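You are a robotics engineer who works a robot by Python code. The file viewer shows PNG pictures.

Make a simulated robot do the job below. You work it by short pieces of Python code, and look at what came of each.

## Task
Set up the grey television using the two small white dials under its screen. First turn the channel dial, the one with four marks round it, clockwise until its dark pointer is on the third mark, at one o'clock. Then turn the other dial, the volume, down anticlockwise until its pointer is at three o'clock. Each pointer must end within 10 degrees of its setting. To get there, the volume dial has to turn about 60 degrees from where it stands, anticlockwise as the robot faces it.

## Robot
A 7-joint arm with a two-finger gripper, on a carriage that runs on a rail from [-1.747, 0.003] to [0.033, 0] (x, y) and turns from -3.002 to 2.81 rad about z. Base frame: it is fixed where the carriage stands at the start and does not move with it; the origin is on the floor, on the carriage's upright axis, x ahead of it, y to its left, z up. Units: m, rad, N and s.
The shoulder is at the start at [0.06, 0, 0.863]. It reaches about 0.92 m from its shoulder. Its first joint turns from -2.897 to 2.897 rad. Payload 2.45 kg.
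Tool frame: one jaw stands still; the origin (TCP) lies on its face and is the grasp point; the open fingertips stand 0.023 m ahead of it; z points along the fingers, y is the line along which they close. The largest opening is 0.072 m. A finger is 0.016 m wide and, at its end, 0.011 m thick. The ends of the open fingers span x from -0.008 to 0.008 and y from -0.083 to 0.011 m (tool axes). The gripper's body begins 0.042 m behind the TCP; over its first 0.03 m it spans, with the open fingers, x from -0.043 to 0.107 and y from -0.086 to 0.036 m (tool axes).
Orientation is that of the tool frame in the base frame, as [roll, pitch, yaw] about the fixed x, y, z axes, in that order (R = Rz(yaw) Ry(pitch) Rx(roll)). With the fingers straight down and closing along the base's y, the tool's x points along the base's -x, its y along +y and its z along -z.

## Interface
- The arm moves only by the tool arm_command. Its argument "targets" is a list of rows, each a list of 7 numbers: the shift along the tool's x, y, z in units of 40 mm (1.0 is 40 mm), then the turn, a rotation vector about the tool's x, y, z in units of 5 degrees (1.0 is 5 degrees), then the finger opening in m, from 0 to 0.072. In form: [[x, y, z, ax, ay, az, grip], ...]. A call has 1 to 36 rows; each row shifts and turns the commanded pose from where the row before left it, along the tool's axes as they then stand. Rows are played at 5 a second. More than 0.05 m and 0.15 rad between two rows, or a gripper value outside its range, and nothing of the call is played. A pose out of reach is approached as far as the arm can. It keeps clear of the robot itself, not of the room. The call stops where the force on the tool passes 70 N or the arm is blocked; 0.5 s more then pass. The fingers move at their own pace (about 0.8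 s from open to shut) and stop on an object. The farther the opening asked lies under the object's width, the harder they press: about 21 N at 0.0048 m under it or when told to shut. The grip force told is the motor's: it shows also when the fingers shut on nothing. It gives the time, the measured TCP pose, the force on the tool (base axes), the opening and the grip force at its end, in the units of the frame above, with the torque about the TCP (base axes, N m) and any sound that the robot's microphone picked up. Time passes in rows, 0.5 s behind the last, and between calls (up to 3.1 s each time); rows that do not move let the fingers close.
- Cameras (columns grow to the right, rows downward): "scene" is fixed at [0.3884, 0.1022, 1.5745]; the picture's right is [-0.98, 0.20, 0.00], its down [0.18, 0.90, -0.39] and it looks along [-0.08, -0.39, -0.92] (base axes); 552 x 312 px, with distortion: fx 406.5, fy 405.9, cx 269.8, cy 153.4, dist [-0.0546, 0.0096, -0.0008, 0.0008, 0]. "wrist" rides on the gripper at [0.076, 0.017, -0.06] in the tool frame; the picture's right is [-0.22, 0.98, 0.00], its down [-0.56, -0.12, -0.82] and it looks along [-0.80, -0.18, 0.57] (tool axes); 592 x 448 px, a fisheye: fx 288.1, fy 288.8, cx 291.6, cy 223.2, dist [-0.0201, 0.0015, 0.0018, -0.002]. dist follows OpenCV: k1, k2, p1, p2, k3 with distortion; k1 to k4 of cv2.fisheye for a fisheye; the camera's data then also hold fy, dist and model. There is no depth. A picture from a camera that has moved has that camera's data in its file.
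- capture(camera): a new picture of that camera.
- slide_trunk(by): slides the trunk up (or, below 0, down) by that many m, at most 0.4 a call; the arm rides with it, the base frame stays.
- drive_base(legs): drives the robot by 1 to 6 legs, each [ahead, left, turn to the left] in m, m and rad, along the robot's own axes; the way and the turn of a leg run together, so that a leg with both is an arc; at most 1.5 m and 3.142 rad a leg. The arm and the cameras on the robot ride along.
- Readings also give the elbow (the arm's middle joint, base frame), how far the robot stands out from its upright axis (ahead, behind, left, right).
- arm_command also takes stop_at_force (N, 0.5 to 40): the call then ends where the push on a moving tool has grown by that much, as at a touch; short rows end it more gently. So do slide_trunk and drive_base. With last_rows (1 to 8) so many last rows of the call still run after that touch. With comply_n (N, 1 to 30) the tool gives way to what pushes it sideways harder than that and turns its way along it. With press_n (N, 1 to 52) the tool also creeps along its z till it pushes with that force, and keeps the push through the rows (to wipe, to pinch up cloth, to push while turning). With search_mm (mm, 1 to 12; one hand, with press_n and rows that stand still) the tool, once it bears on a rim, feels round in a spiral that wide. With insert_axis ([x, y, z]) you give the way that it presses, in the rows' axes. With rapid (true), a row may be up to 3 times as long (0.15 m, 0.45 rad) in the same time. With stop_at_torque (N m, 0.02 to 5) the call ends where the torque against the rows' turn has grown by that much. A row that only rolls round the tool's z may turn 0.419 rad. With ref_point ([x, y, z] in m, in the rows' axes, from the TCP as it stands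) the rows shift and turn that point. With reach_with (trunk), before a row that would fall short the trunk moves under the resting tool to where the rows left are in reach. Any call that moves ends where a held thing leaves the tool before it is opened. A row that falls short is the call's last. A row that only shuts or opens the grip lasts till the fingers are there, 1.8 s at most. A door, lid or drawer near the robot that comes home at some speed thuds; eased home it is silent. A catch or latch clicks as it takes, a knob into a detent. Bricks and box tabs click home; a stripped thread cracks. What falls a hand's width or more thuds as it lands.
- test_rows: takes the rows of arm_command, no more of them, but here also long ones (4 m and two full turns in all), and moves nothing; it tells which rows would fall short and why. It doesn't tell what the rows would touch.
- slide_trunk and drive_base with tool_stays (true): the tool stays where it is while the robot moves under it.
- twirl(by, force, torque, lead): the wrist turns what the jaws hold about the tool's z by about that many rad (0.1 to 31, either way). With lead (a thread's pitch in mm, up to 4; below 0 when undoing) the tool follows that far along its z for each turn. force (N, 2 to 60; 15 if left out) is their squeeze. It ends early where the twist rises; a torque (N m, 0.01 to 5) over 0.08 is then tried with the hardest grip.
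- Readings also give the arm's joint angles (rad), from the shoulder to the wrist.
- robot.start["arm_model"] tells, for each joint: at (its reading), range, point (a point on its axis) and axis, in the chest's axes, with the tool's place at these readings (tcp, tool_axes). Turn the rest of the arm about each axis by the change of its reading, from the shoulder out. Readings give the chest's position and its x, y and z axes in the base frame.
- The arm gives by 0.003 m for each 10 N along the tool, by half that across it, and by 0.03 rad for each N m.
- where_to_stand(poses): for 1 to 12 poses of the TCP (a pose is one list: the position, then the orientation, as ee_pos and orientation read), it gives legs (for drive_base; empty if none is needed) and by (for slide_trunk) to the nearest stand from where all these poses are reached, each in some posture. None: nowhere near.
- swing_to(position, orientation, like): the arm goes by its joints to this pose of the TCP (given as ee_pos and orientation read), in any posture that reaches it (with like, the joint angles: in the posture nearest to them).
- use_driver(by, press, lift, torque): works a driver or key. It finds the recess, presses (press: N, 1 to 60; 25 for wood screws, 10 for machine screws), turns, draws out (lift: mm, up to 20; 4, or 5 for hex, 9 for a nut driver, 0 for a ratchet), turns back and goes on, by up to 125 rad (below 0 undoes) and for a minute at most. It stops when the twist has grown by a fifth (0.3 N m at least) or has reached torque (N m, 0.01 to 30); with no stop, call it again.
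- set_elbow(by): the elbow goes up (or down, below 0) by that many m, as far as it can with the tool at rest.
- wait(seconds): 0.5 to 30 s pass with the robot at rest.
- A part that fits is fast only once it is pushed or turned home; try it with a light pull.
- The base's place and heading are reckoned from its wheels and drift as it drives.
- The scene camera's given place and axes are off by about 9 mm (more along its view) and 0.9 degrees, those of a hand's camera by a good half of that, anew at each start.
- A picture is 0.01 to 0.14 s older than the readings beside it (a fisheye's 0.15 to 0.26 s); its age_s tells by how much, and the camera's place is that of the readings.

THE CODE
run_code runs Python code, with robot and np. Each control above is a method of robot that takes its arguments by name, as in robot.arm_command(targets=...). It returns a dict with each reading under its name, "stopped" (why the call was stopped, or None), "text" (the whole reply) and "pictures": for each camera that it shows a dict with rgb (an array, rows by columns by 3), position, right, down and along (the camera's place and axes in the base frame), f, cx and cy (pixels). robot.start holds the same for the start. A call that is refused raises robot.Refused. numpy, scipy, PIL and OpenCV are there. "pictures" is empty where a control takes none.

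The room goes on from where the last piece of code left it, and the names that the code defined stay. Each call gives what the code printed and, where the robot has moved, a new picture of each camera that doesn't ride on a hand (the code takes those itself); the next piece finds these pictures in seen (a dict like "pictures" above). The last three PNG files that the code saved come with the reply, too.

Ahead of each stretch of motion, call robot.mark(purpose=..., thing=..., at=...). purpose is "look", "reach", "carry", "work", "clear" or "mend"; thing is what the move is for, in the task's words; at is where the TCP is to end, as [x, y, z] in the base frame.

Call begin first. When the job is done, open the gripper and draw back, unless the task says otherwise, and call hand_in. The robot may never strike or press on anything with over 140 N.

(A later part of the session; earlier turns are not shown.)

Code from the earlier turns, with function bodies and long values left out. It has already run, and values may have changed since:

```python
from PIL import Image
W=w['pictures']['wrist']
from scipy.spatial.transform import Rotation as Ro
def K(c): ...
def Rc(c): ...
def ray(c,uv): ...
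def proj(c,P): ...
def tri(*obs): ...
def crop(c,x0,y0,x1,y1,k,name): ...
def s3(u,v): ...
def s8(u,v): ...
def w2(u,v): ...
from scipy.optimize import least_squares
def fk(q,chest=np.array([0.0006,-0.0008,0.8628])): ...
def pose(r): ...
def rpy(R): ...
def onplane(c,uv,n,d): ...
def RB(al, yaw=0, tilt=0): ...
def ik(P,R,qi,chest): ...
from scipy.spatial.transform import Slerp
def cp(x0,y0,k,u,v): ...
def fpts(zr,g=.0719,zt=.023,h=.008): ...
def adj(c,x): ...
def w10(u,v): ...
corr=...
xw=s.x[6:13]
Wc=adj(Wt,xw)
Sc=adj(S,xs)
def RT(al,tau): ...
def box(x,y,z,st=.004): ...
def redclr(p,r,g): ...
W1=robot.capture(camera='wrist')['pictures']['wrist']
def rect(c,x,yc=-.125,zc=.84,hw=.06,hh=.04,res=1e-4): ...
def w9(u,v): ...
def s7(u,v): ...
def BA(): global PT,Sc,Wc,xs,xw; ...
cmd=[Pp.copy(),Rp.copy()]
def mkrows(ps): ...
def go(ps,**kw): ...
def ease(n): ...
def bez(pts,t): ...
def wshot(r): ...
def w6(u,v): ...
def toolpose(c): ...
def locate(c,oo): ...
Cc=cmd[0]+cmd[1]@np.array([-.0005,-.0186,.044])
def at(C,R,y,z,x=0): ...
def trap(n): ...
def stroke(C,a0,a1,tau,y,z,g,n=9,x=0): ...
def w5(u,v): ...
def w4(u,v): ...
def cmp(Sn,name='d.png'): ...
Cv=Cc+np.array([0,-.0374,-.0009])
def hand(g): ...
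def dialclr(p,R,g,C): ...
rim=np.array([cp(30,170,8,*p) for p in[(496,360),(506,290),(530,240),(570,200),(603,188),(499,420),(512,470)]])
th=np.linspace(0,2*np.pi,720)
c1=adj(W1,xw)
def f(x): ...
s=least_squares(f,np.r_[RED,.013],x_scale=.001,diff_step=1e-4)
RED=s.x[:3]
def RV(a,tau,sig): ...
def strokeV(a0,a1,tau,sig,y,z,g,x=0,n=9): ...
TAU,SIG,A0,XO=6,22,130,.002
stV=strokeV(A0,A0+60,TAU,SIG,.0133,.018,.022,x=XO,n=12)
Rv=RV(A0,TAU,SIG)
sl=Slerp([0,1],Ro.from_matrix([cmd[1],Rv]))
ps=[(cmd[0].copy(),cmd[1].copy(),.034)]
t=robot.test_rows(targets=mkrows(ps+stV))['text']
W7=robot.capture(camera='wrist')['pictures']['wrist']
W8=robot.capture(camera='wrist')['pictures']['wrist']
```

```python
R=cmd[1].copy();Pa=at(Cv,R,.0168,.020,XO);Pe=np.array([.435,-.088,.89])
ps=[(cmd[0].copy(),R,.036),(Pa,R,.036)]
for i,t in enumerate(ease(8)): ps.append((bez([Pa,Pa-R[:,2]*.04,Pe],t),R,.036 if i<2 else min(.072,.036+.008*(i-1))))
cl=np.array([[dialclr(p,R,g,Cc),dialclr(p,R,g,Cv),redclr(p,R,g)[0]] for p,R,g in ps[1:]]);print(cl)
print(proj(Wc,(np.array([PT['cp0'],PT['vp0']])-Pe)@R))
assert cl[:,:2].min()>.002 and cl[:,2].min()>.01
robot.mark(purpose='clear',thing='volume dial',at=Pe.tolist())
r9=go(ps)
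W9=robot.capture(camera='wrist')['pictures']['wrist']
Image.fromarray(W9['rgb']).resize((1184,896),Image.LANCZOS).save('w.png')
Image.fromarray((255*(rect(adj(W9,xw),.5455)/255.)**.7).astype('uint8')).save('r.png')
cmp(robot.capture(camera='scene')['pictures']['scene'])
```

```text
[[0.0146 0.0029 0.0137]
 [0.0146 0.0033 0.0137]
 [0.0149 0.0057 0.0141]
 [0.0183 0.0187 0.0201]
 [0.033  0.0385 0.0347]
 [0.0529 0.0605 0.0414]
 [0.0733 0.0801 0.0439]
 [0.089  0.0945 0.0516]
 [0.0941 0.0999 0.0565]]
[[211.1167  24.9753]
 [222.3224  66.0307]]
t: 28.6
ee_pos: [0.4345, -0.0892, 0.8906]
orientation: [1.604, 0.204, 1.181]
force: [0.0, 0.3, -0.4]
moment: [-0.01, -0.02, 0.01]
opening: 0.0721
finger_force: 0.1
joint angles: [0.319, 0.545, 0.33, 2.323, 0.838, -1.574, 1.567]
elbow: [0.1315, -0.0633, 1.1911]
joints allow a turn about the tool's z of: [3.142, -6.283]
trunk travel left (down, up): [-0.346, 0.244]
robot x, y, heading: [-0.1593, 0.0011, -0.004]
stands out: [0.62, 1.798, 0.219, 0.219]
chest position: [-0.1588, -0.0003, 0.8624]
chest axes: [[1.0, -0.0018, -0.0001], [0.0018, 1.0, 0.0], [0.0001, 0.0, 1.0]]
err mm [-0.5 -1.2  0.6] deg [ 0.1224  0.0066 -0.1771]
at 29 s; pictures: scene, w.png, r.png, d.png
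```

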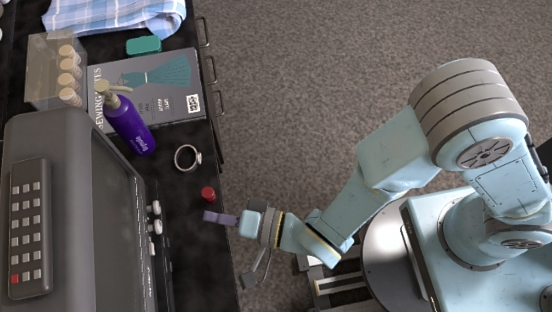

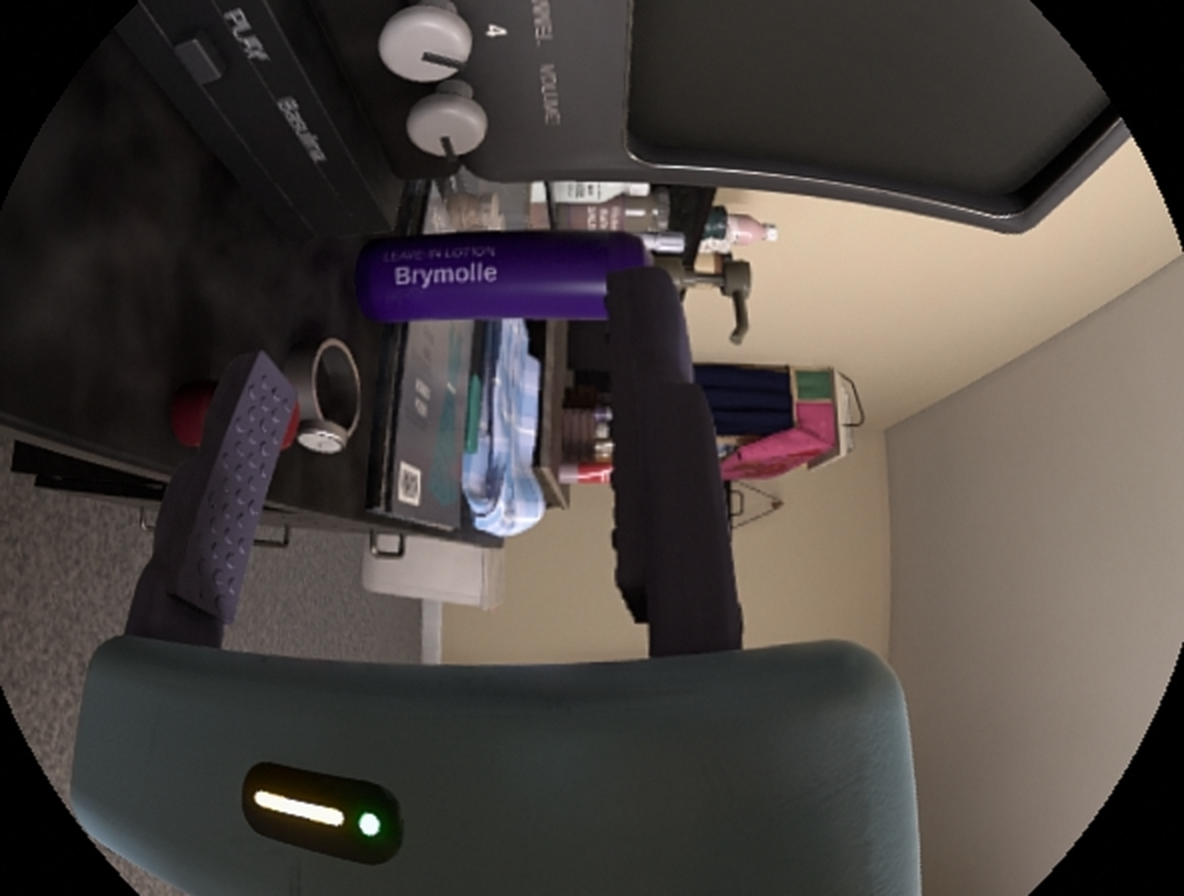

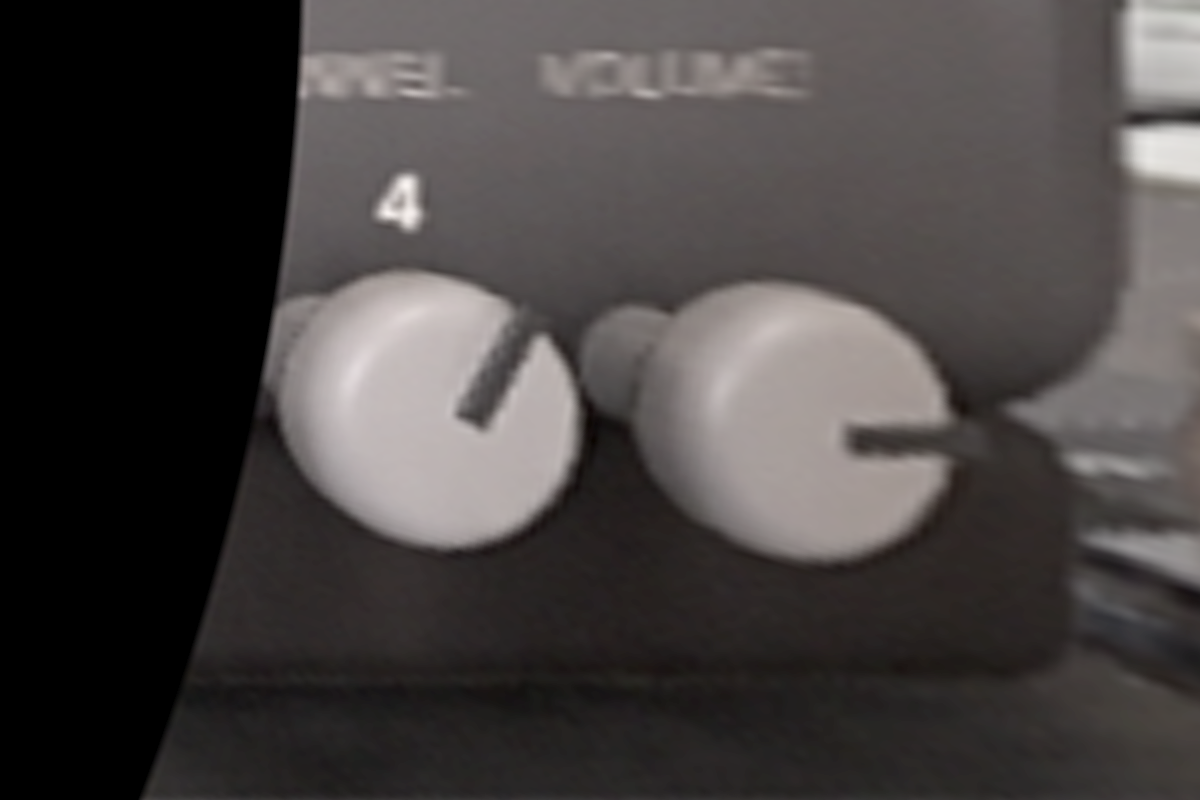

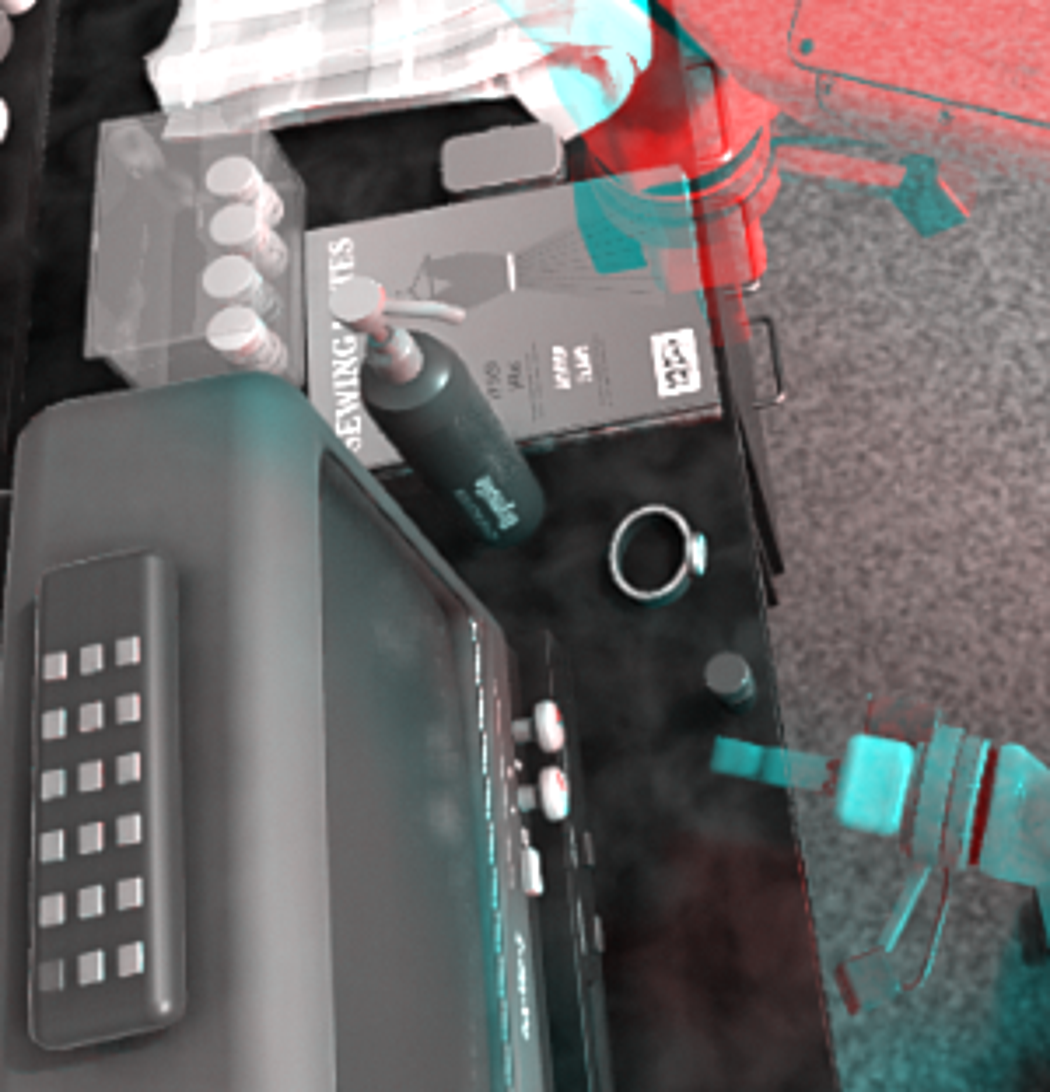

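Request:
hand_in()

```text
Handed in.
```

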